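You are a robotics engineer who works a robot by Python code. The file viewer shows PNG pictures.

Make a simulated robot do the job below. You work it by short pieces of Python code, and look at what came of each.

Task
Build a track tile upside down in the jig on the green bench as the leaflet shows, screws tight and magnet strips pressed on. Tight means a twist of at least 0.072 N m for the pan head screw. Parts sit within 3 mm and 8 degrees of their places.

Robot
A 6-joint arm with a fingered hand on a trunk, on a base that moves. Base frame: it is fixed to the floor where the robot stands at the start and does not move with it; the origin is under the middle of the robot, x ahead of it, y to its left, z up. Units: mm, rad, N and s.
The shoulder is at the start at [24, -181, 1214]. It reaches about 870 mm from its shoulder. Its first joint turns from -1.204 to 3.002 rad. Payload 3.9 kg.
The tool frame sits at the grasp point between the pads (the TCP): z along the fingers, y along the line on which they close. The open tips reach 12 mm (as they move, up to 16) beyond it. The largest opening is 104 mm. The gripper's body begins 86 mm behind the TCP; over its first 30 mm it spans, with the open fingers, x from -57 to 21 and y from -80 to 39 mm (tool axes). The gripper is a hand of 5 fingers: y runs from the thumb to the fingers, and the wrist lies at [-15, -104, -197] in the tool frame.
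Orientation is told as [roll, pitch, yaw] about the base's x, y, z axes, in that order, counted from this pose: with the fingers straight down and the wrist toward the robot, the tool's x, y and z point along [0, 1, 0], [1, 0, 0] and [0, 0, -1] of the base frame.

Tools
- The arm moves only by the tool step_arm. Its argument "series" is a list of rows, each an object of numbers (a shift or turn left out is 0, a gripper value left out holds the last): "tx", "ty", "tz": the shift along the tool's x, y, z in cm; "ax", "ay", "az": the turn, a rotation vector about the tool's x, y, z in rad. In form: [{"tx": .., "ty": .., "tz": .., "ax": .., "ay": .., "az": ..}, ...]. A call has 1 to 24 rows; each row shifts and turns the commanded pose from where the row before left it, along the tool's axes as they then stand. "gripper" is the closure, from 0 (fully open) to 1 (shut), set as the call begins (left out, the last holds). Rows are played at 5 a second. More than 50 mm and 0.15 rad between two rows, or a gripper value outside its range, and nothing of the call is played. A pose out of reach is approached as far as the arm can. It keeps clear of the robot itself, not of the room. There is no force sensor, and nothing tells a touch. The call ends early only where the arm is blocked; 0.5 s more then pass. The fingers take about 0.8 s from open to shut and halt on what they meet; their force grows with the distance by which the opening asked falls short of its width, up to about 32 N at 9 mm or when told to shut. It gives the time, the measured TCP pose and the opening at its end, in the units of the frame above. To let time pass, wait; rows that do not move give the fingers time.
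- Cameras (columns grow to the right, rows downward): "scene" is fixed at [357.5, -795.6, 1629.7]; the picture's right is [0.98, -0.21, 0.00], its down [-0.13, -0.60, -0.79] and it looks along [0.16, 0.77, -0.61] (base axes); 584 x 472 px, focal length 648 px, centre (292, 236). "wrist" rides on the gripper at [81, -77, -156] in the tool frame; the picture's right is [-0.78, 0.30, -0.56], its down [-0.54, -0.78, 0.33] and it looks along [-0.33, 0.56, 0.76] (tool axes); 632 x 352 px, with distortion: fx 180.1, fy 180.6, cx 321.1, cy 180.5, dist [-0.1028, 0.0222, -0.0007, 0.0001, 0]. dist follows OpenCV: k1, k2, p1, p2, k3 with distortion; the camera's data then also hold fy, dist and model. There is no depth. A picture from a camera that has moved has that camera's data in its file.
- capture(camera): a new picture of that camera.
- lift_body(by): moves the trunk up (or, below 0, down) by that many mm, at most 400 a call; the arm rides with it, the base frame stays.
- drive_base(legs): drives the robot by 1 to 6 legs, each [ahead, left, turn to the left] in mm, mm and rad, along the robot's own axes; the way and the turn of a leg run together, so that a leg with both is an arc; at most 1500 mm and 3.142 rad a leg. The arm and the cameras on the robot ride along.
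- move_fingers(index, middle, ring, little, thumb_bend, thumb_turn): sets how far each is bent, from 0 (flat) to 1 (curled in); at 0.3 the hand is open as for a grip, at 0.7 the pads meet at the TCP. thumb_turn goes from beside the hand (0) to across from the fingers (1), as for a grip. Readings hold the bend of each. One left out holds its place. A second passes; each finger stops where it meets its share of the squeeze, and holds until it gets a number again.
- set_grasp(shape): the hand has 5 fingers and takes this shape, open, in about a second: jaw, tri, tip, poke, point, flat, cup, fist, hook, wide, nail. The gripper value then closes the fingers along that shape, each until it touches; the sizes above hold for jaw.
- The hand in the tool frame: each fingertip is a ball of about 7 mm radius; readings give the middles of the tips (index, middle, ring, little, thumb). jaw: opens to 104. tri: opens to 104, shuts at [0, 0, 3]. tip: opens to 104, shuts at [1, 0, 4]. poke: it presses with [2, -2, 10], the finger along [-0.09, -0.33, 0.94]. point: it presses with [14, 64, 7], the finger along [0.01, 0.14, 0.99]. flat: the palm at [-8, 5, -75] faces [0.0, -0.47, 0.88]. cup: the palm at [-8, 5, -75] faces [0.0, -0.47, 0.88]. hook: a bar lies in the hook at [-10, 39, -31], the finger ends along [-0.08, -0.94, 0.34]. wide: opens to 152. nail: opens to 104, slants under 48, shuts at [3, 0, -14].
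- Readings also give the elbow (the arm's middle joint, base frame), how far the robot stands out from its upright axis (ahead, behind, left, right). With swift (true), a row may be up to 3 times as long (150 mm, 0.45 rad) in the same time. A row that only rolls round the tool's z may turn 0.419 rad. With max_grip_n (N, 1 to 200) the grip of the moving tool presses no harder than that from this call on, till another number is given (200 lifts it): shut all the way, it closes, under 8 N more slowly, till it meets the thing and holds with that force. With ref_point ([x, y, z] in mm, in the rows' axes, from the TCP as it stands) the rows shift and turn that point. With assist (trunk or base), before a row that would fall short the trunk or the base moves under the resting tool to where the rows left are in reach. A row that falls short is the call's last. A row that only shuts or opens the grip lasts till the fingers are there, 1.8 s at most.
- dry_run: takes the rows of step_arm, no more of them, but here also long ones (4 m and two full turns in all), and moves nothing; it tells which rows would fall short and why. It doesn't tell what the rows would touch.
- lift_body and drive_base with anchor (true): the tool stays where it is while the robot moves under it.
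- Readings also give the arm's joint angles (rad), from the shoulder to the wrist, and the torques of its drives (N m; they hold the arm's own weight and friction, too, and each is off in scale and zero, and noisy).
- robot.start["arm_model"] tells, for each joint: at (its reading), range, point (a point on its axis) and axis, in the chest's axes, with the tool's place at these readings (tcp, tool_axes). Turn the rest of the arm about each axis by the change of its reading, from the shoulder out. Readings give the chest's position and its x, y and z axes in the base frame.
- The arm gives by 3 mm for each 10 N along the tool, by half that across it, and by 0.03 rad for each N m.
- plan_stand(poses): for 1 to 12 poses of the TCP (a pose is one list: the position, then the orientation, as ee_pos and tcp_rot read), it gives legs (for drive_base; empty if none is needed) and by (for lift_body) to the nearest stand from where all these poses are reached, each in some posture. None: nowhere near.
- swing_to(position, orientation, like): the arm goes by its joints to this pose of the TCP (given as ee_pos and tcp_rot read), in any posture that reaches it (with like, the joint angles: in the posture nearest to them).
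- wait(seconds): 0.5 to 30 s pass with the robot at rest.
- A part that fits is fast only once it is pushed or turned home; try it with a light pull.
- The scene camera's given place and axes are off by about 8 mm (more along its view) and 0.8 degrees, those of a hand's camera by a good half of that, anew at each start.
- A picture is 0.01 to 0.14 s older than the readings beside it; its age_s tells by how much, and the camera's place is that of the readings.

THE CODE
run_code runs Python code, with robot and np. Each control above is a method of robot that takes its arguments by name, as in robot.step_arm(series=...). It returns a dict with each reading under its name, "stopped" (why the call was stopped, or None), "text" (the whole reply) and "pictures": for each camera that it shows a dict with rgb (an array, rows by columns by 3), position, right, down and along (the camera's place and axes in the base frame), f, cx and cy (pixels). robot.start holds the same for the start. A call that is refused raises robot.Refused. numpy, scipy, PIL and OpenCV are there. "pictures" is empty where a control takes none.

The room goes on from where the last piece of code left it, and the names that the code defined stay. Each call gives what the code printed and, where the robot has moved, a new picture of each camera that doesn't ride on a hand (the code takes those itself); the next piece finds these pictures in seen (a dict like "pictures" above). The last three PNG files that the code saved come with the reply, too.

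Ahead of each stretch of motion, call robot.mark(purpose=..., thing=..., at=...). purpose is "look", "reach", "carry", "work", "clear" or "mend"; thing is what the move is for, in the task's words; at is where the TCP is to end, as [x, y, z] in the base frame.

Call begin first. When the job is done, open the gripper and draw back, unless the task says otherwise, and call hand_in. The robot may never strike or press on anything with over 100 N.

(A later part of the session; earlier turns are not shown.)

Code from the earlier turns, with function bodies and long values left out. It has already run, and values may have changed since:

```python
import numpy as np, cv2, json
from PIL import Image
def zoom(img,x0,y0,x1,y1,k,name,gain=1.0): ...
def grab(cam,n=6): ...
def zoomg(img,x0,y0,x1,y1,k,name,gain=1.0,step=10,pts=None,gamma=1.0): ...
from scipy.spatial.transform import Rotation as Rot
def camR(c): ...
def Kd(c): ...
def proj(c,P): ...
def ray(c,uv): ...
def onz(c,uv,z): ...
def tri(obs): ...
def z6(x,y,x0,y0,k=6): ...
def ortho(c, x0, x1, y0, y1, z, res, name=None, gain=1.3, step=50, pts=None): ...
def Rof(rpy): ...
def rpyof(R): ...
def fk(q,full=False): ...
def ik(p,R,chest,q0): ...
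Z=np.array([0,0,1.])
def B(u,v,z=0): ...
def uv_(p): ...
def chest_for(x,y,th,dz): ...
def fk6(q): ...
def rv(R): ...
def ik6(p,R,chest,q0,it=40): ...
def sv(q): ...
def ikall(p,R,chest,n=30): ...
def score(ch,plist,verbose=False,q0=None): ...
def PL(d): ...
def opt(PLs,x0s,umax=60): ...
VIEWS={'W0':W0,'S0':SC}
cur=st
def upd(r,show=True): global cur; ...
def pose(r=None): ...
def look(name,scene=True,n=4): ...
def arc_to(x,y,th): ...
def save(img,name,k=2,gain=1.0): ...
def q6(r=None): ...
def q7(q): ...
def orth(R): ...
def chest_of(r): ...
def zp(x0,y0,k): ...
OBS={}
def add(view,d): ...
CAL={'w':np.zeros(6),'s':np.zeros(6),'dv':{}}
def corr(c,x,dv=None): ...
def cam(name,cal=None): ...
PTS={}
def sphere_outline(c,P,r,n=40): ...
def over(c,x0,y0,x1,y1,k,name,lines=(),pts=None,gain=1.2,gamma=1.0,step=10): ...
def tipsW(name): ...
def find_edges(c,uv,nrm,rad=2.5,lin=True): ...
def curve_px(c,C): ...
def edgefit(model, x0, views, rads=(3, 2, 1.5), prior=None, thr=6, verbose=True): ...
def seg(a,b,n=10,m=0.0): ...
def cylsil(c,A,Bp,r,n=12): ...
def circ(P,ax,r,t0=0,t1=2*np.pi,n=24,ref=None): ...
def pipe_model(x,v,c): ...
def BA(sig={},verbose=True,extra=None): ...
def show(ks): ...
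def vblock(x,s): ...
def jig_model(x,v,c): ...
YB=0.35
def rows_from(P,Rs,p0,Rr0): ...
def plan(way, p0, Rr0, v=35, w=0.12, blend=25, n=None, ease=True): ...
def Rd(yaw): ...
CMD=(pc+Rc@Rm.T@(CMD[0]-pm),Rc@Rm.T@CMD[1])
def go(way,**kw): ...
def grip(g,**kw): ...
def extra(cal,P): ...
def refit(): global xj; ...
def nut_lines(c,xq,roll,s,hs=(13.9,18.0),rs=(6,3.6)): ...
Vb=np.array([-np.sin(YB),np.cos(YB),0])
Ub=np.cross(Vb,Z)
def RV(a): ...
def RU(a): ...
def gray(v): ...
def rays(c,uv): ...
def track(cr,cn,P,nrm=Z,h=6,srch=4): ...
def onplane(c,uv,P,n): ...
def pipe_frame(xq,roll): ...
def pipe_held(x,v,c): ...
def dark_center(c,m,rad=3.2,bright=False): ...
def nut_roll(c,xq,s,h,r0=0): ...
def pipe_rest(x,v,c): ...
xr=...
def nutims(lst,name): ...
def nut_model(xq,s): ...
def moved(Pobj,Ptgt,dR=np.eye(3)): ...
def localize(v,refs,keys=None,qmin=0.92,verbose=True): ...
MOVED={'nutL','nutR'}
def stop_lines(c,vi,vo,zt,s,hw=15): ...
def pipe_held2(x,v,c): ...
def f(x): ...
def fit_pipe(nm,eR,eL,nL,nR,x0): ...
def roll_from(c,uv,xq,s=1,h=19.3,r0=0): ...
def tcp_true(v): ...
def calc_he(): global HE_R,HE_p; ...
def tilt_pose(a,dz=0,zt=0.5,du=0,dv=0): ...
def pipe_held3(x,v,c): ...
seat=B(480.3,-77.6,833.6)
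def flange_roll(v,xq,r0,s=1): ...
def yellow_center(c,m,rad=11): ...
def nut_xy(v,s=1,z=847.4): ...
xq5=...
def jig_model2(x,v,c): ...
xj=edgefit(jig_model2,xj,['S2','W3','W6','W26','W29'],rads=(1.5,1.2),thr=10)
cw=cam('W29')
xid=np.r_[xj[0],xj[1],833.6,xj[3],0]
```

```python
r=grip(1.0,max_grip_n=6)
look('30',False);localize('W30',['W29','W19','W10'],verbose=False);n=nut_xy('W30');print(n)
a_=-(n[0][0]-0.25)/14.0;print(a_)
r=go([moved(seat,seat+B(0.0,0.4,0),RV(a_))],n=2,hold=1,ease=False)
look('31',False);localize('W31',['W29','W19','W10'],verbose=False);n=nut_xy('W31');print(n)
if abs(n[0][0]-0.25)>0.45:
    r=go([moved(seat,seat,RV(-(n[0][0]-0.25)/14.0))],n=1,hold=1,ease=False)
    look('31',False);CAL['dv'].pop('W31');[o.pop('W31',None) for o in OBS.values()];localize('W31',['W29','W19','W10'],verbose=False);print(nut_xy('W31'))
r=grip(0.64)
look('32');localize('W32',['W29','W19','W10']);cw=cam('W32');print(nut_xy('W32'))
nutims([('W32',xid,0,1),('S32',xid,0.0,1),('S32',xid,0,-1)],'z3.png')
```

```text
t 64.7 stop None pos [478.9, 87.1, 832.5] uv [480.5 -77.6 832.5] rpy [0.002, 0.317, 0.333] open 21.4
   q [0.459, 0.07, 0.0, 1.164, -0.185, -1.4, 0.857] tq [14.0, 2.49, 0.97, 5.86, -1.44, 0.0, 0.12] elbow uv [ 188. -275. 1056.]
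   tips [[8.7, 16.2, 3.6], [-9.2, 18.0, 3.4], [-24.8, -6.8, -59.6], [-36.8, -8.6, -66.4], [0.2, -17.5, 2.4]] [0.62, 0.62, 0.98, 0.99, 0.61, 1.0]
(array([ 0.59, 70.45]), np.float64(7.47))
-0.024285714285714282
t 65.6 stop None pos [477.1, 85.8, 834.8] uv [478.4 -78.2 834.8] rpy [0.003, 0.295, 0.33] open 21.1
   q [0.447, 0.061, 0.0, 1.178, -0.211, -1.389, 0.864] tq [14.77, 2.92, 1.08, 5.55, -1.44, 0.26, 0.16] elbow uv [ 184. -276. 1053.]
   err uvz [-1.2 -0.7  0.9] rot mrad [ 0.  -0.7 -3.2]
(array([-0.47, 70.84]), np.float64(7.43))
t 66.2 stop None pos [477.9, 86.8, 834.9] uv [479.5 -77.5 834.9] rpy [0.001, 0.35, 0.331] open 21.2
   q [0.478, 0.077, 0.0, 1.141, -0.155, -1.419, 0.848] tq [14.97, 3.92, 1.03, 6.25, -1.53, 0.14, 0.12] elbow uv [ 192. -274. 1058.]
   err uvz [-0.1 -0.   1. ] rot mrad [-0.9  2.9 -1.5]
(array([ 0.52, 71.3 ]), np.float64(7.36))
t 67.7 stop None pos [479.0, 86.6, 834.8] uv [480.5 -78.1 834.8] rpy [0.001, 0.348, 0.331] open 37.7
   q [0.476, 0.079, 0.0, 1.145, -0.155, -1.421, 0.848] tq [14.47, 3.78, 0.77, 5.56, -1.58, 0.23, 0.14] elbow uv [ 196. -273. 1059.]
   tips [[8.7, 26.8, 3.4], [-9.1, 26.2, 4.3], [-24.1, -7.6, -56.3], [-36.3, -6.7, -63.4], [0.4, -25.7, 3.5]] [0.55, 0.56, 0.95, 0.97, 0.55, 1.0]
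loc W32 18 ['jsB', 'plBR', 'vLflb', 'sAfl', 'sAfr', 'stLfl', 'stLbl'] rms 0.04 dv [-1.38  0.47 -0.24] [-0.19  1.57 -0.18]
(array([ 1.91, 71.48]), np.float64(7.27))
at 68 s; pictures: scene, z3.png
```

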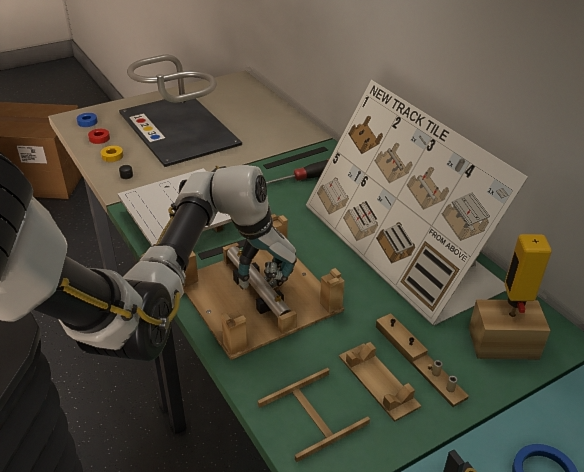

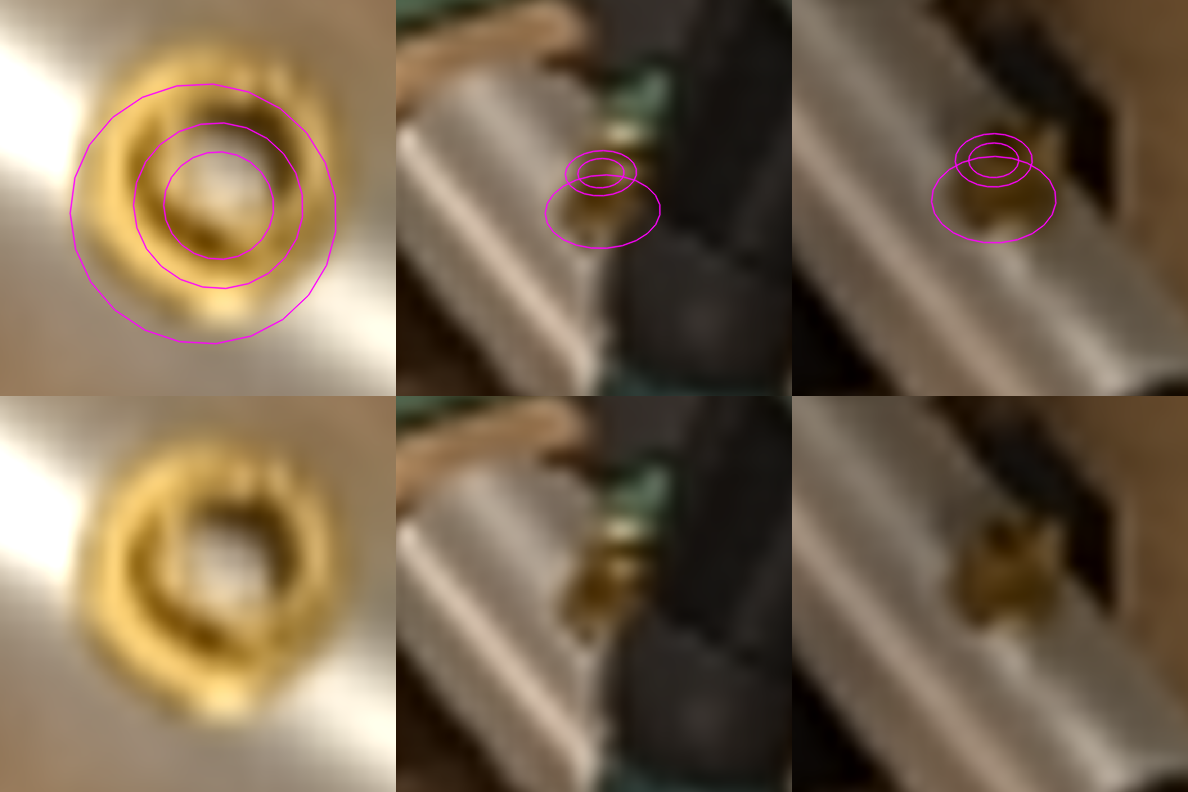

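```python
def relook(nm,refs,scene=False):
    CAL['dv'].pop('W'+nm,None);[o.pop('W'+nm,None) for o in OBS.values()]
    look(nm,scene);localize('W'+nm,refs,verbose=False)
r=grip(1.0,max_grip_n=6)
r=go([moved(seat,seat+B(0.6,0,-1.8),Rot.from_rotvec(Z*0.005).as_matrix()@RV(-0.135))],n=2,hold=1,ease=False)
relook('33',['W29','W19','W10'],True);print(nut_xy('W33'))
xq5=edgefit(pipe_held3,np.r_[uv_(seat),0.012,0,xr[5],xr[6]],['W33','S33'],rads=(2,1.2,1.0),thr=3,prior=[5,5,5,.05,.05,.1,.3]);print(xq5.round(3).tolist())
cw=cam('W33');over(cw,215,135,320,225,9,'z2.png',[proj(cw,C) for C in pipe_held3(np.r_[xid,12.5,198.5],'W',cw)]+nut_lines(cw,xid,0,1,hs=(14.2,19.3),rs=(6,3.7)),gain=1.1)
```

```text
t 69.3 stop None pos [477.7, 87.2, 833.9] uv [479.4 -77.1 833.9] rpy [0.001, 0.348, 0.331] open 23.7
   q [0.476, 0.077, 0.0, 1.145, -0.155, -1.419, 0.848] tq [15.06, 3.68, 1.0, 5.91, -1.73, 0.34, 0.19] elbow uv [ 194. -275. 1058.]
   tips [[9.2, 20.1, 3.9], [-8.6, 21.4, 3.2], [-24.8, -6.8, -56.3], [-36.0, -8.0, -63.9], [-0.6, -15.8, 2.5]] [0.6, 0.6, 0.96, 0.98, 0.62, 1.0]
t 70.1 stop None pos [477.8, 87.7, 832.3] uv [479.7 -76.7 832.3] rpy [0.004, 0.218, 0.337] open 21.9
   q [0.408, 0.04, 0.0, 1.206, -0.291, -1.33, 0.883] tq [14.52, 2.49, 0.95, 5.51, -1.71, 0.45, 0.19] elbow uv [ 170. -280. 1047.]
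   err uvz [-0.5  0.8  0.2] rot mrad [-0.4  5.8 -1.4]
(array([ 2.32, 71.35]), np.float64(6.82))
W33 ['0.10(6)', '0.09(6)', '0.00(14)', '-0.05(14)', '0.03(10)']
S33 ['-0.09(20)', '0.11(18)', '-0.03(11)', '-0.02(6)', '0.01(9)']
[481.308, -76.772, 833.569, 0.017, 0.009, 12.802, 198.35]
at 70 s; pictures: scene, z2.png
```

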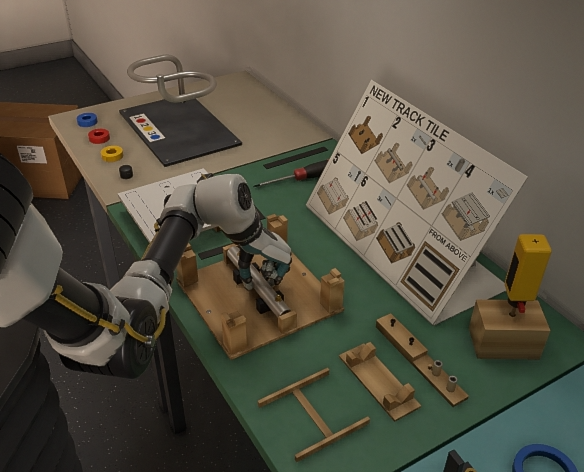

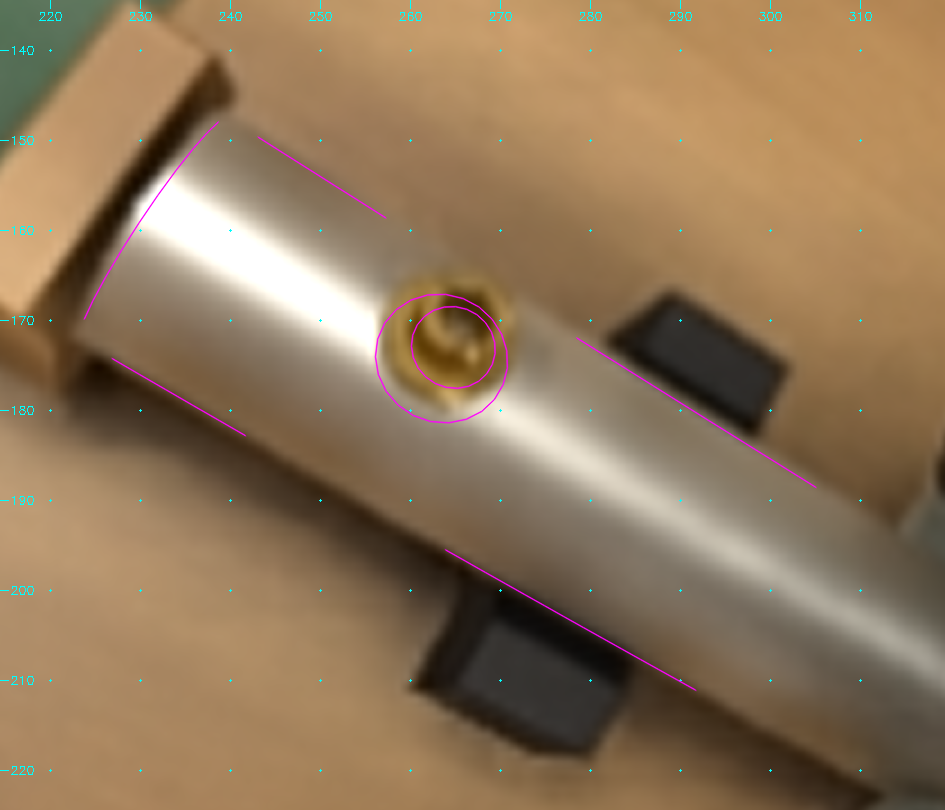

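```python
r=go([moved(seat,seat+B(0,-0.3,0),RV(-0.14))],n=2,hold=1,ease=False)
relook('34',['W33','W29','W10'],True);print(nut_xy('W34'))
xq5=edgefit(pipe_held3,np.r_[uv_(seat),0.012,0,xr[5],xr[6]],['W34','S34'],rads=(2,1.2,1.0),thr=3,prior=[5,5,5,.05,.05,.1,.3]);print(xq5.round(3).tolist())
nutims([('W34',xid,0,1),('S34',xid,0,-1)],'z3.png')
print(cur['fingertips'])
```

```text
t 70.9 stop None pos [477.9, 87.4, 832.0] uv [479.7 -77.  832. ] rpy [0.007, 0.074, 0.336] open 21.1
   q [0.339, -0.002, 0.0, 1.251, -0.452, -1.223, 0.944] tq [13.29, 1.36, 0.98, 6.17, -1.92, 0.37, 0.21] elbow uv [ 146. -288. 1036.]
   err uvz [-0.7  0.8 -0.1] rot mrad [ 1.   1.8 -2.8]
(array([ 0.76, 71.31]), np.float64(6.75))
W34 ['0.01(6)', '-0.00(6)', '0.01(14)', '0.00(14)', '0.09(10)']
S34 ['-0.01(20)', '0.10(20)', '0.13(8)', '-0.21(5)', '-0.01(9)']
[481.172, -76.905, 833.913, 0.018, 0.009, 12.786, 198.342]
[[9.1, 17.9, 3.6], [-7.4, 19.0, 2.7], [-24.8, -5.3, -64.6], [-36.7, -6.0, -70.0], [-0.6, -15.8, 2.5]]
at 71 s; pictures: scene, z3.png
```

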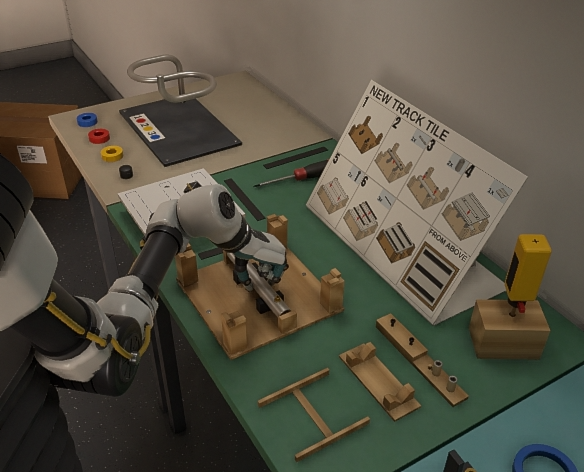

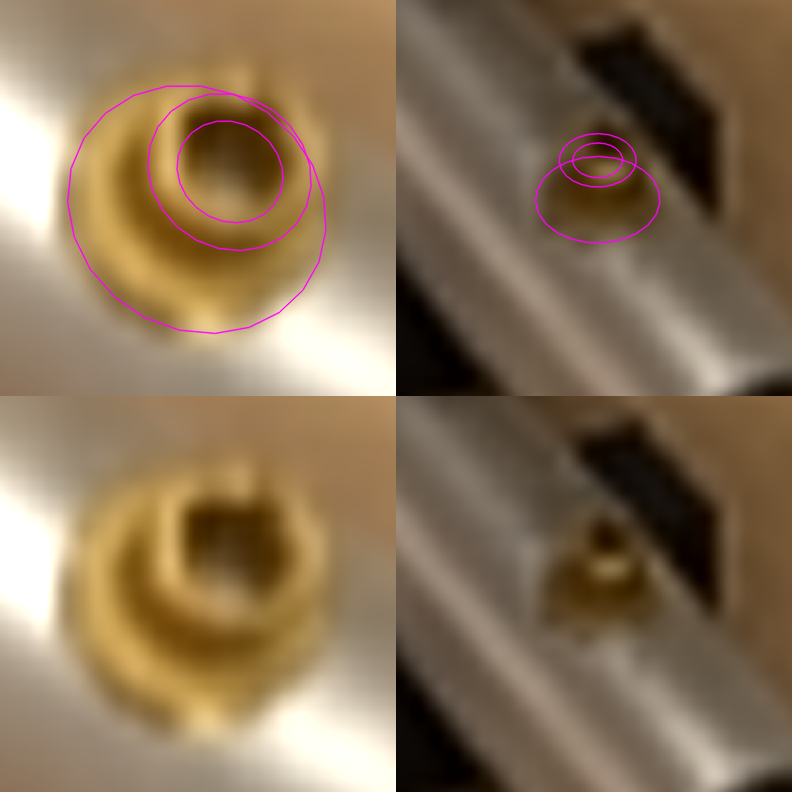

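```python
r=go([moved(seat,seat,RV(-0.045))],n=1,hold=1,ease=False)
relook('35',['W34','W10'],False);print(nut_xy('W35'),nut_roll(cam('W35'),xid,1,19.4))
r=grip(0.62)
relook('36',['W34','W10'],True);print(nut_xy('W36'),nut_roll(cam('W36'),xid,1,19.4))
nutims([('W35',xid,0,1),('W36',xid,0,1),('S36',xid,0,-1)],'z3.png')
```

```text
t 71.3 stop None pos [477.6, 87.7, 831.8] uv [479.5 -76.6 831.8] rpy [0.01, 0.03, 0.337] open 20.7
   q [0.318, -0.014, 0.0, 1.26, -0.503, -1.187, 0.967] tq [13.03, 0.53, 0.88, 6.27, -1.84, 0.52, 0.19] elbow uv [ 142. -287. 1033.]
   err uvz [-1.   1.2 -0.3] rot mrad [ 3.5  2.8 -1.9]
(array([ 0.31, 71.38]), np.float64(6.77)) (array([ 0.03, 71.26]), array([267.13, 168.33]))
t 72.7 stop None pos [477.3, 86.8, 832.8] uv [478.9 -77.3 832.8] rpy [0.009, 0.03, 0.34] open 40.8
   q [0.318, -0.016, 0.0, 1.262, -0.506, -1.185, 0.963] tq [13.18, 1.26, 0.94, 5.7, -1.74, 0.34, 0.17] elbow uv [ 141. -289. 1032.]
   tips [[9.5, 28.0, 4.5], [-8.0, 27.0, 3.3], [-24.3, -6.4, -57.7], [-35.9, -6.9, -62.6], [-0.6, -28.3, 3.9]] [0.55, 0.55, 0.97, 0.97, 0.54, 1.0]
(array([ 0.43, 71.28]), np.float64(6.56)) (array([ 0.04, 71.35]), array([267.93, 167.71]))
at 73 s; pictures: scene, z3.png
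```

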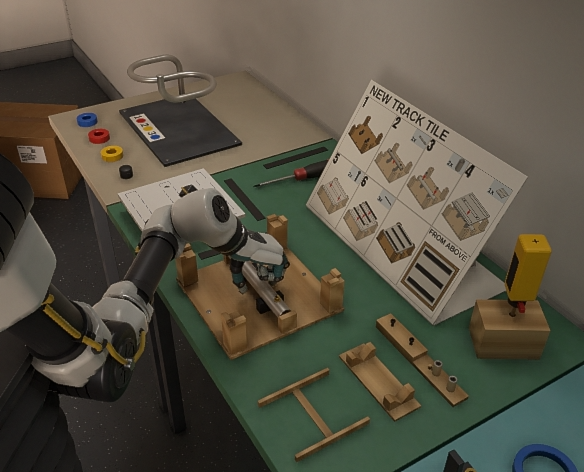

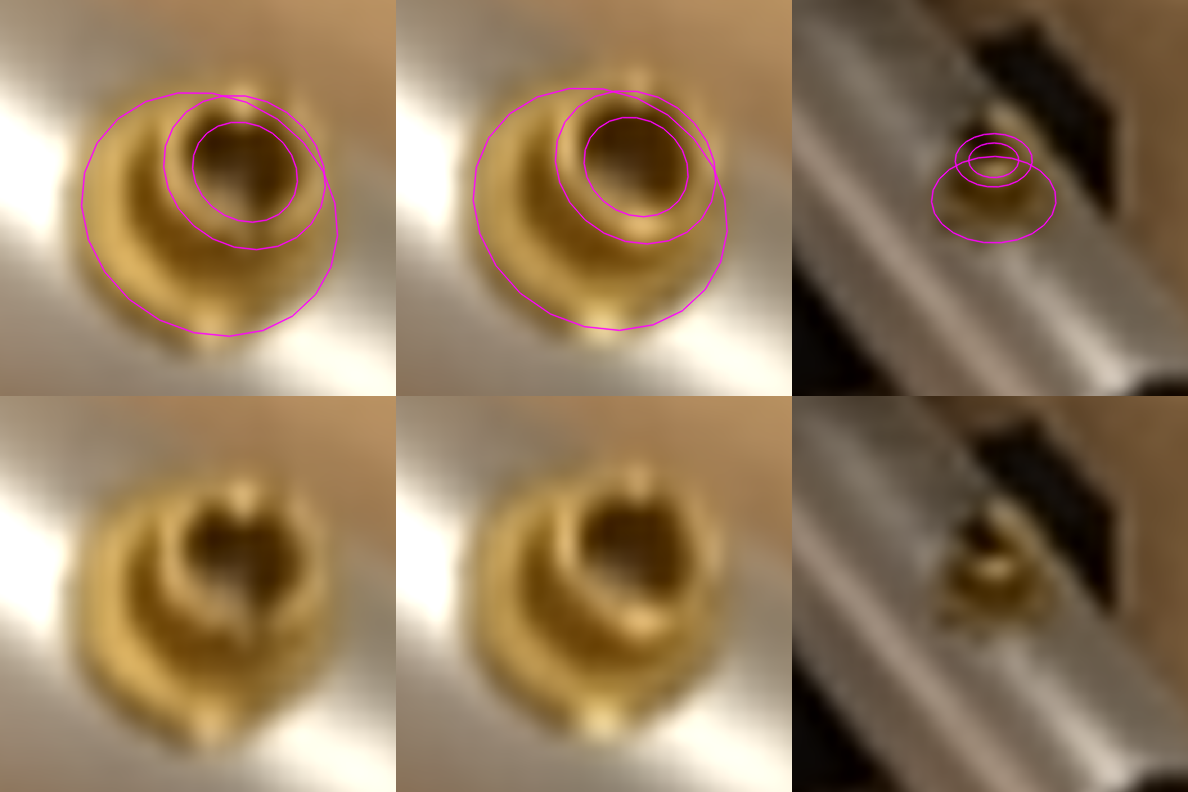

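```python
sd=BA(extra=extra,verbose=False);calc_he();show(['spL','spR','scrL','scrR','peg','rkFR2','rkFL'])
HIST=[]
spL=PTS['spL'].copy();spR=PTS['spR'].copy()
robot.mark(purpose='reach',thing='spacer',at=[float(x) for x in spL-Z*3])
Rs=Rd(YB)
r=go([(CMD[0]+Z*78,Rs),(spL+Z*75,Rs),(spL+Z*24,Rs)],v=38,blend=40,hold=1,gripper=0.7)
print(r['fingertips'])
MOVED|={'spL','spR'}
look('37');localize('W37',['W7','W5','W4']);cw,cs=cam('W37'),cam('S37')
print(uv_(tcp_true('W37')[0]-CMD[0]))
def cyl_lines(c,T,ax,r=6.5,h=24,ri=4):
    return [proj(c,C) for C in [circ(T,ax,r),circ(T,ax,ri),circ(T-ax*h,ax,r)]+cylsil(c,T,T-ax*h,r)]
over(cw,270,160,380,260,11,'z1.png',cyl_lines(cw,spL,Z)+cyl_lines(cw,spR,Z))
over(cs,390,300,490,410,10,'z2.png',cyl_lines(cs,spL,Z)+cyl_lines(cs,spR,Z),gain=1.5)
```

```text
nominal [  81.78  -78.37 -156.02] cal [  80.9   -74.69 -151.31]
spL [ 733.6 -153.3  833.3] [ 640.5 -389.1  833.3] [0.49 0.6  0.54]
spR [ 744.8 -187.4  833.3] [ 639.7 -425.1  833.3] [0.48 0.58 0.53]
scrL [693.3 -46.9 829.5] [ 637.9 -275.5  829.5] [0.46 0.55 0.5 ]
scrR [710.2 -93.7 829.4] [ 638.2 -325.2  829.4] [0.47 0.54 0.49]
peg [ 728.  -140.4  815. ] [ 639.5 -375.2  815. ] [0.57 0.68 0.8 ]
rkFR2 [ 739.4 -216.4  808. ] [ 624.9 -450.6  808. ] [0.55 0.63 0.73]
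rkFL [669.9 -29.3 818.7] [ 621.7 -251.   818.7] [0.43 0.55 0.49]
t 77.1 stop None pos [734.2, -154.8, 857.2] uv [ 640.5 -390.8  857.2] rpy [0.002, -0.001, 0.349] open 31.7
   q [-0.044, 0.813, 0.0, 1.335, 0.328, -0.897, 0.902] tq [6.46, 19.76, 0.96, 3.66, -1.7, 0.41, 0.21] elbow uv [ 256. -531. 1108.]
   err uvz [ 0.  -1.6 -0.1] rot mrad [ 2. -1. -1.]
[[8.6, 23.0, 4.3], [-7.6, 23.2, 3.9], [-25.1, -7.5, -56.4], [-36.1, -8.3, -61.3], [-0.1, -24.0, 2.6]]
loc W37 12 ['hole', 'blkFL', 'rkFL', 'rkBL', 'rkBR'] rms 0.11 dv [0.09 0.18 0.67] [ 1.69  0.44 -0.49]
[ 0.02 -0.51 -0.85]
at 77 s; pictures: scene, z1.png, z2.png
```

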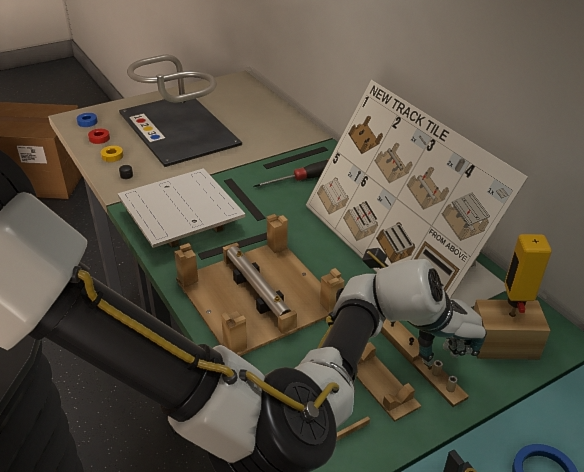

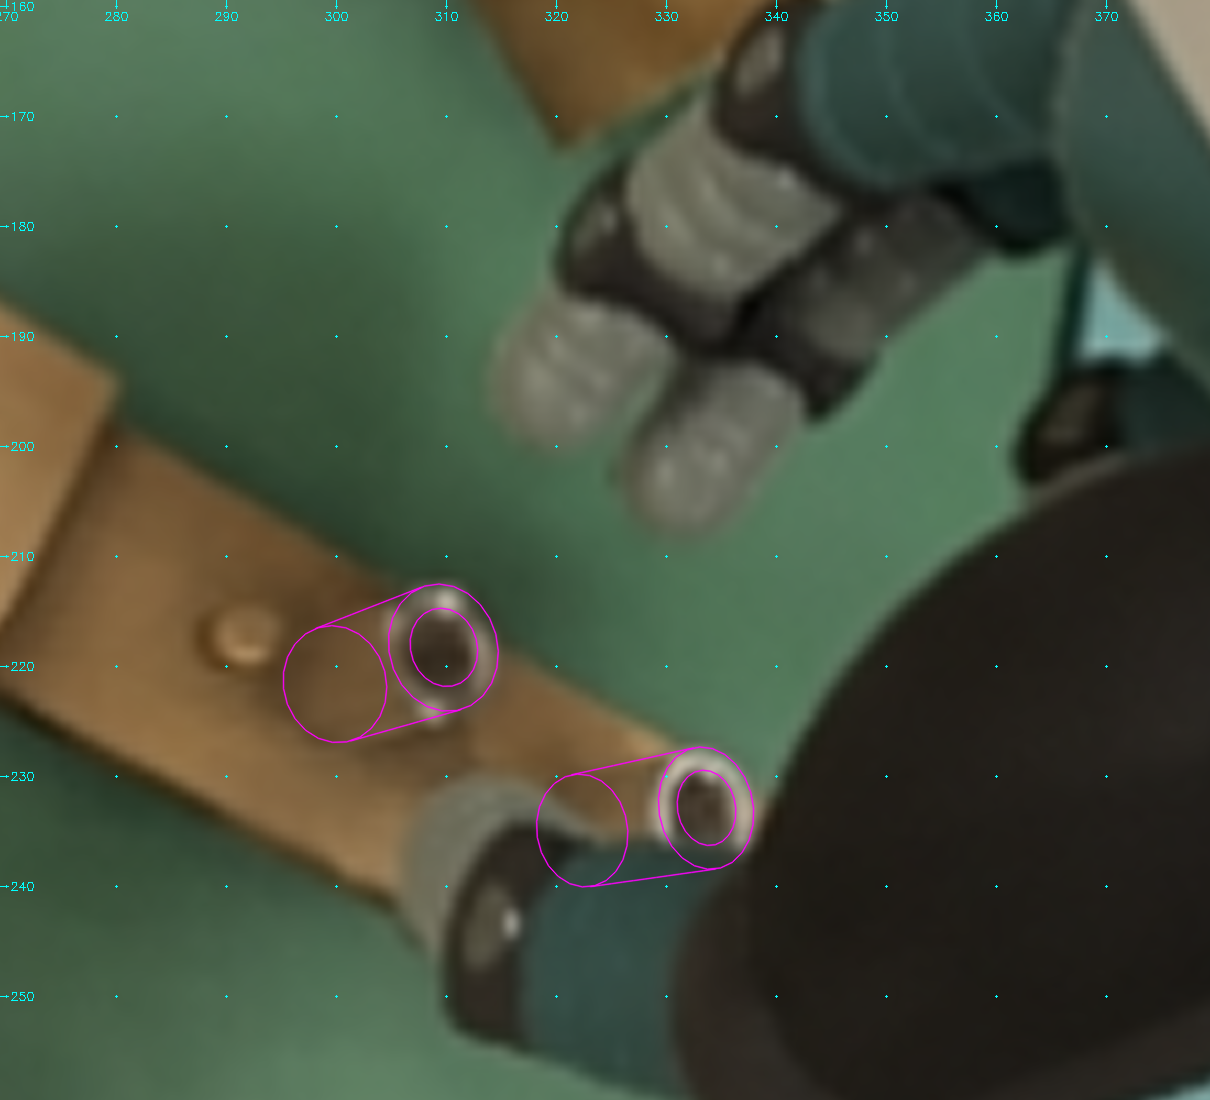

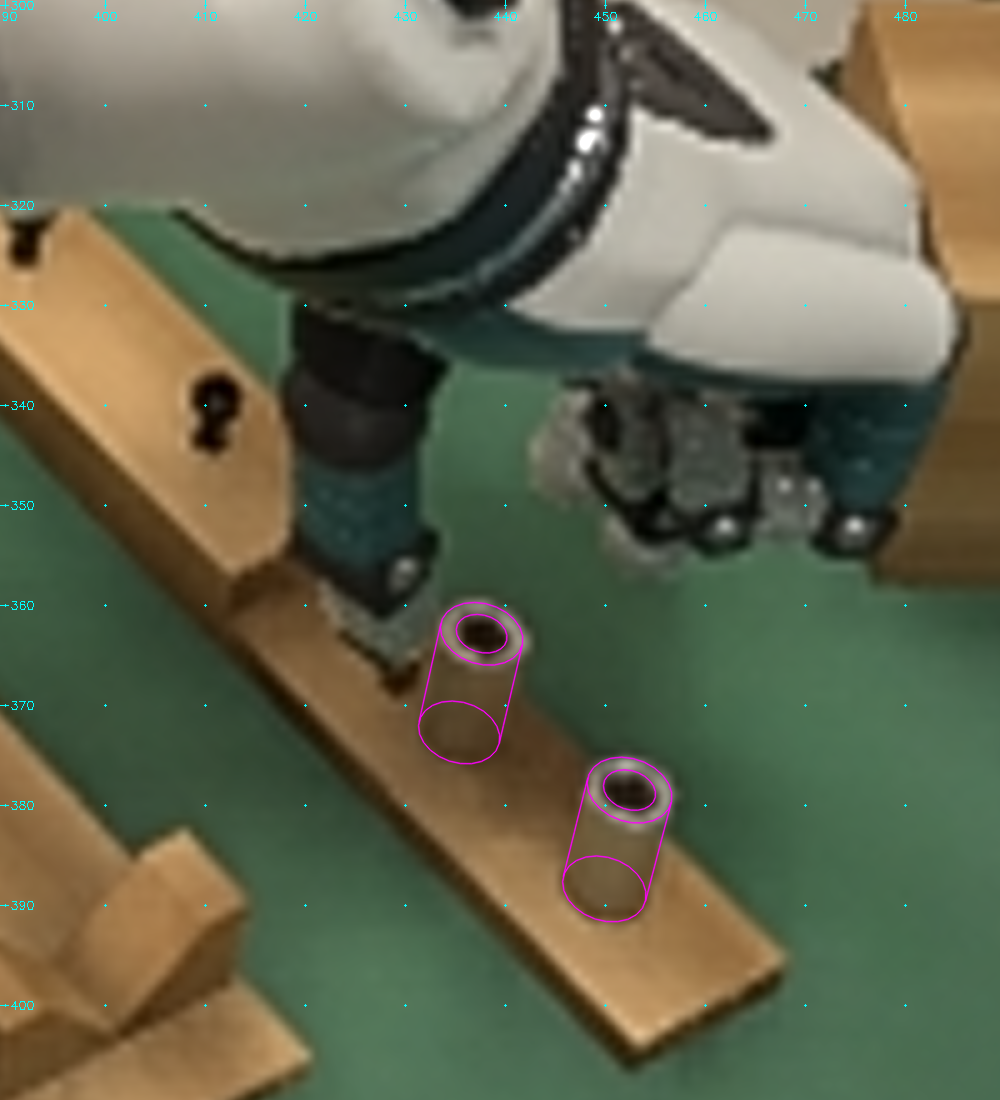

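```python
pg=spL-Z*4.0-Ub*1.2+Vb*0.3
r=go([(pg,Rs)],v=14,hold=1,gripper=0.76)
relook('38',['W37']);print(uv_(tcp_true('W38')[0]-pg),r['fingertips'])
r=grip(1.0,max_grip_n=6)
relook('39',['W37'],True)
r=go([(CMD[0]+Z*30,Rs)],v=15,hold=1);print(r['fingertips'])
relook('40',['W37'],True)
a=[];b=[]
for nm in('38','39','40'):
    cw=cam('W'+nm);T=spL+(Z*30 if nm=='40' else 0)
    a.append(over(cw,290,185,350,245,8,None,cyl_lines(cw,T,Z) if nm!='40' else [],gain=1.5))
    if nm!='38':
        cs=cam('S'+nm);b.append(over(cs,410,330,470,390,11,None,gain=1.6))
Image.fromarray(np.concatenate(a,1)).save('z1.png');Image.fromarray(np.concatenate(b,1)).save('z2.png')
```

```text
t 78.4 stop None pos [731.9, -154.1, 829.6] uv [ 638.6 -389.4  829.6] rpy [0.002, -0.001, 0.349] open 26.7
   q [-0.003, 0.747, 0.0, 1.239, 0.283, -0.836, 0.864] tq [7.84, 19.57, 1.02, 3.46, -1.61, 0.5, 0.16] elbow uv [ 250. -516. 1096.]
   err uvz [-0.7 -0.5  0.3] rot mrad [ 2. -1. -1.]
[-0.43 -0.32 -0.69] [[9.1, 20.2, 3.7], [-8.4, 19.2, 3.0], [-25.1, -6.7, -54.9], [-36.6, -8.1, -62.9], [-0.7, -19.8, 3.7]]
t 80.2 stop None pos [731.9, -154.2, 829.7] uv [ 638.6 -389.5  829.7] rpy [0.002, -0.001, 0.349] open 6.7
   q [-0.003, 0.747, 0.0, 1.239, 0.281, -0.836, 0.866] tq [7.27, 19.39, 0.84, 3.59, -1.57, 0.41, 0.16] elbow uv [ 250. -516. 1096.]
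   tips [[9.2, 7.1, 4.8], [-7.9, 8.8, 4.0], [-25.0, -6.7, -58.7], [-35.8, -7.5, -64.6], [0.6, -11.4, 1.9]] [0.69, 0.68, 0.98, 0.99, 0.66, 1.0]
t 81.3 stop None pos [733.5, -154.4, 858.8] uv [ 640.  -390.2  858.8] rpy [0.002, -0.001, 0.349] open 6.6
   q [-0.056, 0.822, 0.0, 1.351, 0.333, -0.902, 0.913] tq [7.34, 21.2, 0.87, 3.07, -1.52, 0.29, 0.1] elbow uv [ 252. -538. 1111.]
   err uvz [ 0.7 -1.3 -0.5] rot mrad [ 2. -1. -1.]
[[8.7, 6.1, 4.5], [-8.7, 9.1, 4.3], [-25.4, -6.0, -65.8], [-37.1, -5.8, -69.6], [0.6, -11.4, 1.9]]
at 81 s; pictures: scene, z1.png, z2.png
```

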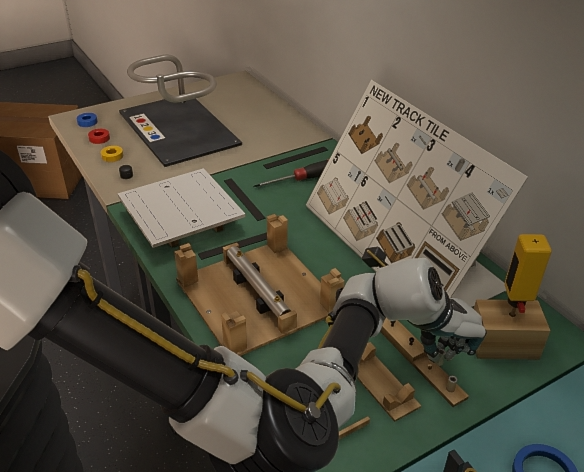

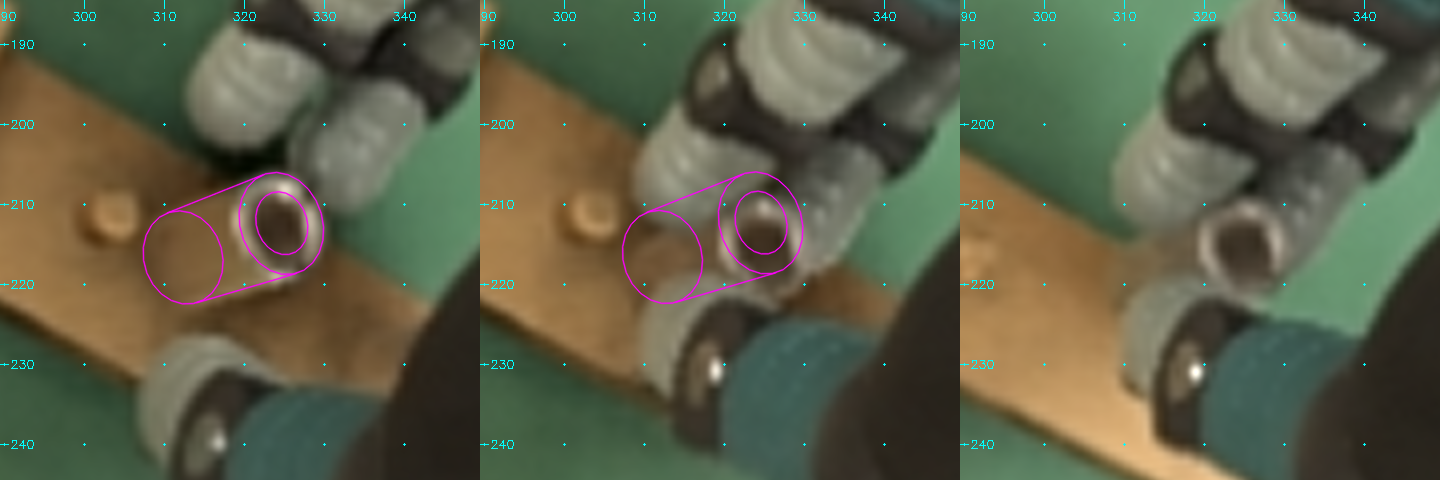

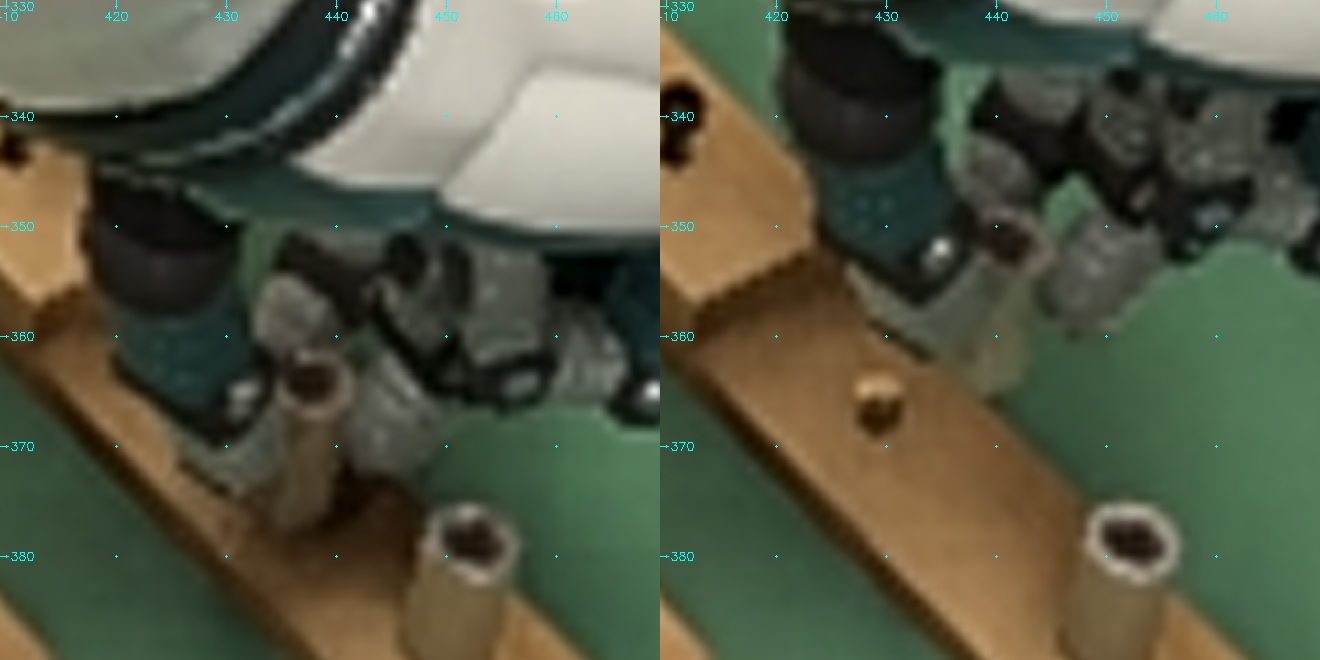

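```python
def enh(c,x0,y0,x1,y1,k,lines=(),step=5,sat=2.0,pc=(1,99),pts=None):
    a=np.asarray(c['rgb'],np.float32);sub=a[y0:y1,x0:x1];g=a.mean(-1,keepdims=True);wb=sub.reshape(-1,3).mean(0);wb=wb/wb.mean()
    a=a/wb**0.6;g=a.mean(-1,keepdims=True);a=g+(a-g)*sat;lo,hi=np.percentile(g[y0:y1,x0:x1],pc);a=(a-lo)/(hi-lo)*235+10
    return over({'rgb':a},x0,y0,x1,y1,k,None,lines,pts,1.0,1.0,step)
VIEWS['W40']['rgb']=grab('wrist',12)['rgb'];VIEWS['S40']['rgb']=grab('scene',12)['rgb']
cw,cs=cam('W40'),cam('S40')
mw=dark_center(cw,(324.8,215.8),3.8);ms=dark_center(cs,(441,351.5),2.6);T,r_=tri([(cw,mw),(cs,ms)]);p,R=tcp_true('W40');print(mw,ms,uv_(T),r_,R.T@(T-p))
a=np.concatenate([enh(cw,300,200,336,232,20),enh(cw,300,200,336,232,20,cyl_lines(cw,T,Z))],1)
b=np.concatenate([enh(cs,422,342,458,374,20),enh(cs,422,342,458,374,20,cyl_lines(cs,T,Z))],1)
Image.fromarray(np.concatenate([a,b],0)).save('z1.png')
```

```text
[324.97 215.63] [440.65 351.51] [ 638.21 -391.85  863.78] [array([ 0.09, -0.1 ]), array([-0.07,  0.05])] [-1.79 -0.98 -4.15]
at 81 s; pictures: z1.png
```

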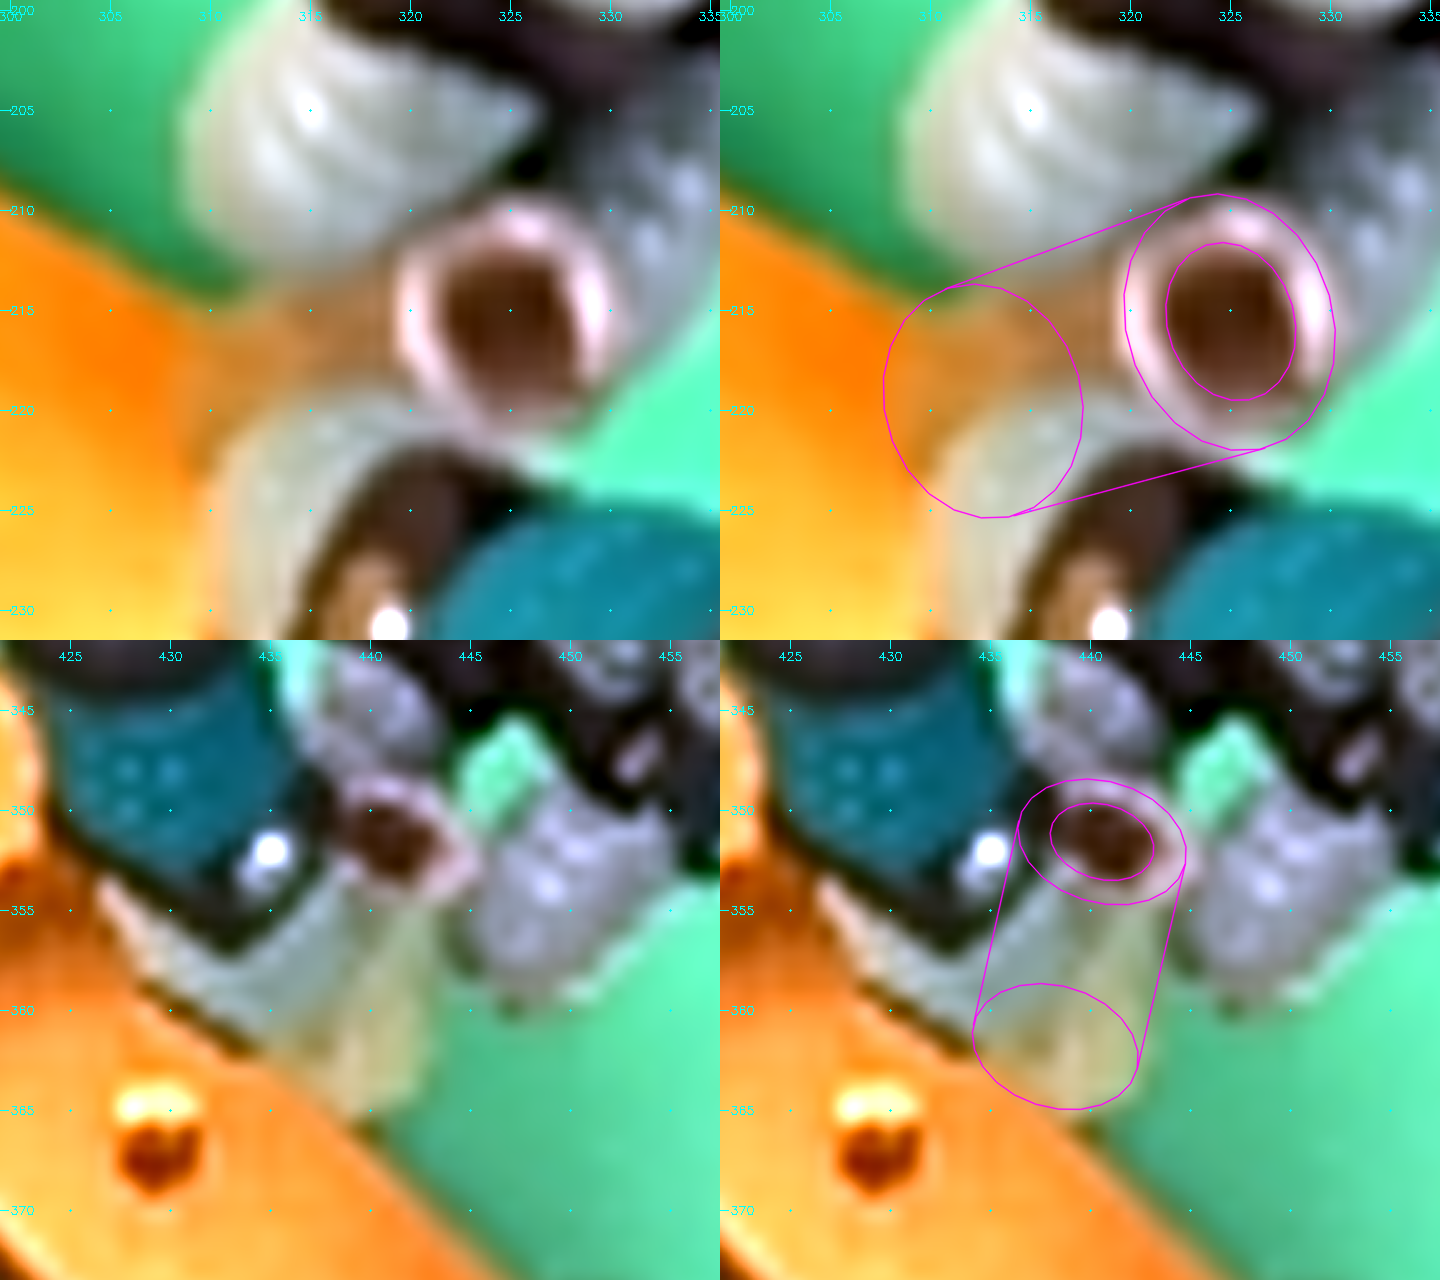

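```python
def nutP(s,h): return B(xj[0],xj[1],833.6+h)+Vb*(71*s+0.2)+Ub*0.015*h
spT=R.T@(T-p);spB=spT+np.array([-0.6,0.9,24])
Rs2=RU(0.022)@RV(0.035)@Rd(YB)
tgt=nutP(1,19.4)+Z*6;pg=tgt-Rs2@spB
robot.mark(purpose='carry',thing='spacer',at=[float(x) for x in pg-Z*11])
r=go([(B(638,-390,925),Rs),(pg+Z*45,Rs2),(pg,Rs2)],v=38,blend=40,hold=1);print(r['fingertips'])
look('41',n=10);localize('W41',['W36','W10','W6']);cw,cs=cam('W41'),cam('S41');p,R=tcp_true('W41');print(uv_(p-pg))
T=p+R@spT;Bt=p+R@spB;print(uv_(T),uv_(Bt),uv_(nutP(1,19.4)))
def nutL(c,s): return [proj(c,circ(nutP(s,19.4),Z,3.7)),proj(c,circ(nutP(s,14),Z,6))]
def pair(nm,T,Bt,s,name='z1.png'):
    cw,cs=cam('W'+nm),cam('S'+nm);ax=(T-Bt)/np.linalg.norm(T-Bt);out=[]
    for c in(cw,cs):
        m=proj(c,Bt)[0].round().astype(int)-([0,0] if c is cw else [0,2])
        out.append(np.concatenate([enh(c,m[0]-18,m[1]-16,m[0]+18,m[1]+16,20,sat=1.5),enh(c,m[0]-18,m[1]-16,m[0]+18,m[1]+16,20,cyl_lines(c,T,ax)+nutL(c,s),sat=1.5)],1))
    Image.fromarray(np.concatenate(out,0)).save(name)
pair('41',T,Bt,1)
save(cw,'w.png',2)
```

```text
t 85.3 stop None pos [453.8, 156.6, 881.2] uv [480.   -3.7 881.2] rpy [0.024, 0.036, 0.348] open 0.0
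   q [0.504, -0.105, 0.0, 1.133, -0.569, -1.25, 0.967] tq [14.74, -0.46, 0.75, 5.89, -1.7, 0.34, 0.15] elbow uv [ 153. -230. 1064.]
   err uvz [-1.   0.6  2.3] rot mrad [ 2.   1.  -2.8]
[[9.2, 2.2, 4.0], [-9.2, 2.0, 2.5], [-24.9, -5.6, -65.6], [-37.1, -5.8, -69.6], [0.0, -4.5, 1.7]]
loc W41 28 ['plBR', 'vLflb', 'sAfl', 'sAfr'] rms 0.03 dv [-0.38 -0.11  0.54] [-0.39 -0.09 -0.98]
[-0.32  0.5   1.79]
[479.91  -5.73 884.81] [479.92  -5.78 860.79] [480.29  -6.29 853.  ]
at 85 s; pictures: scene, z1.png, w.png
```

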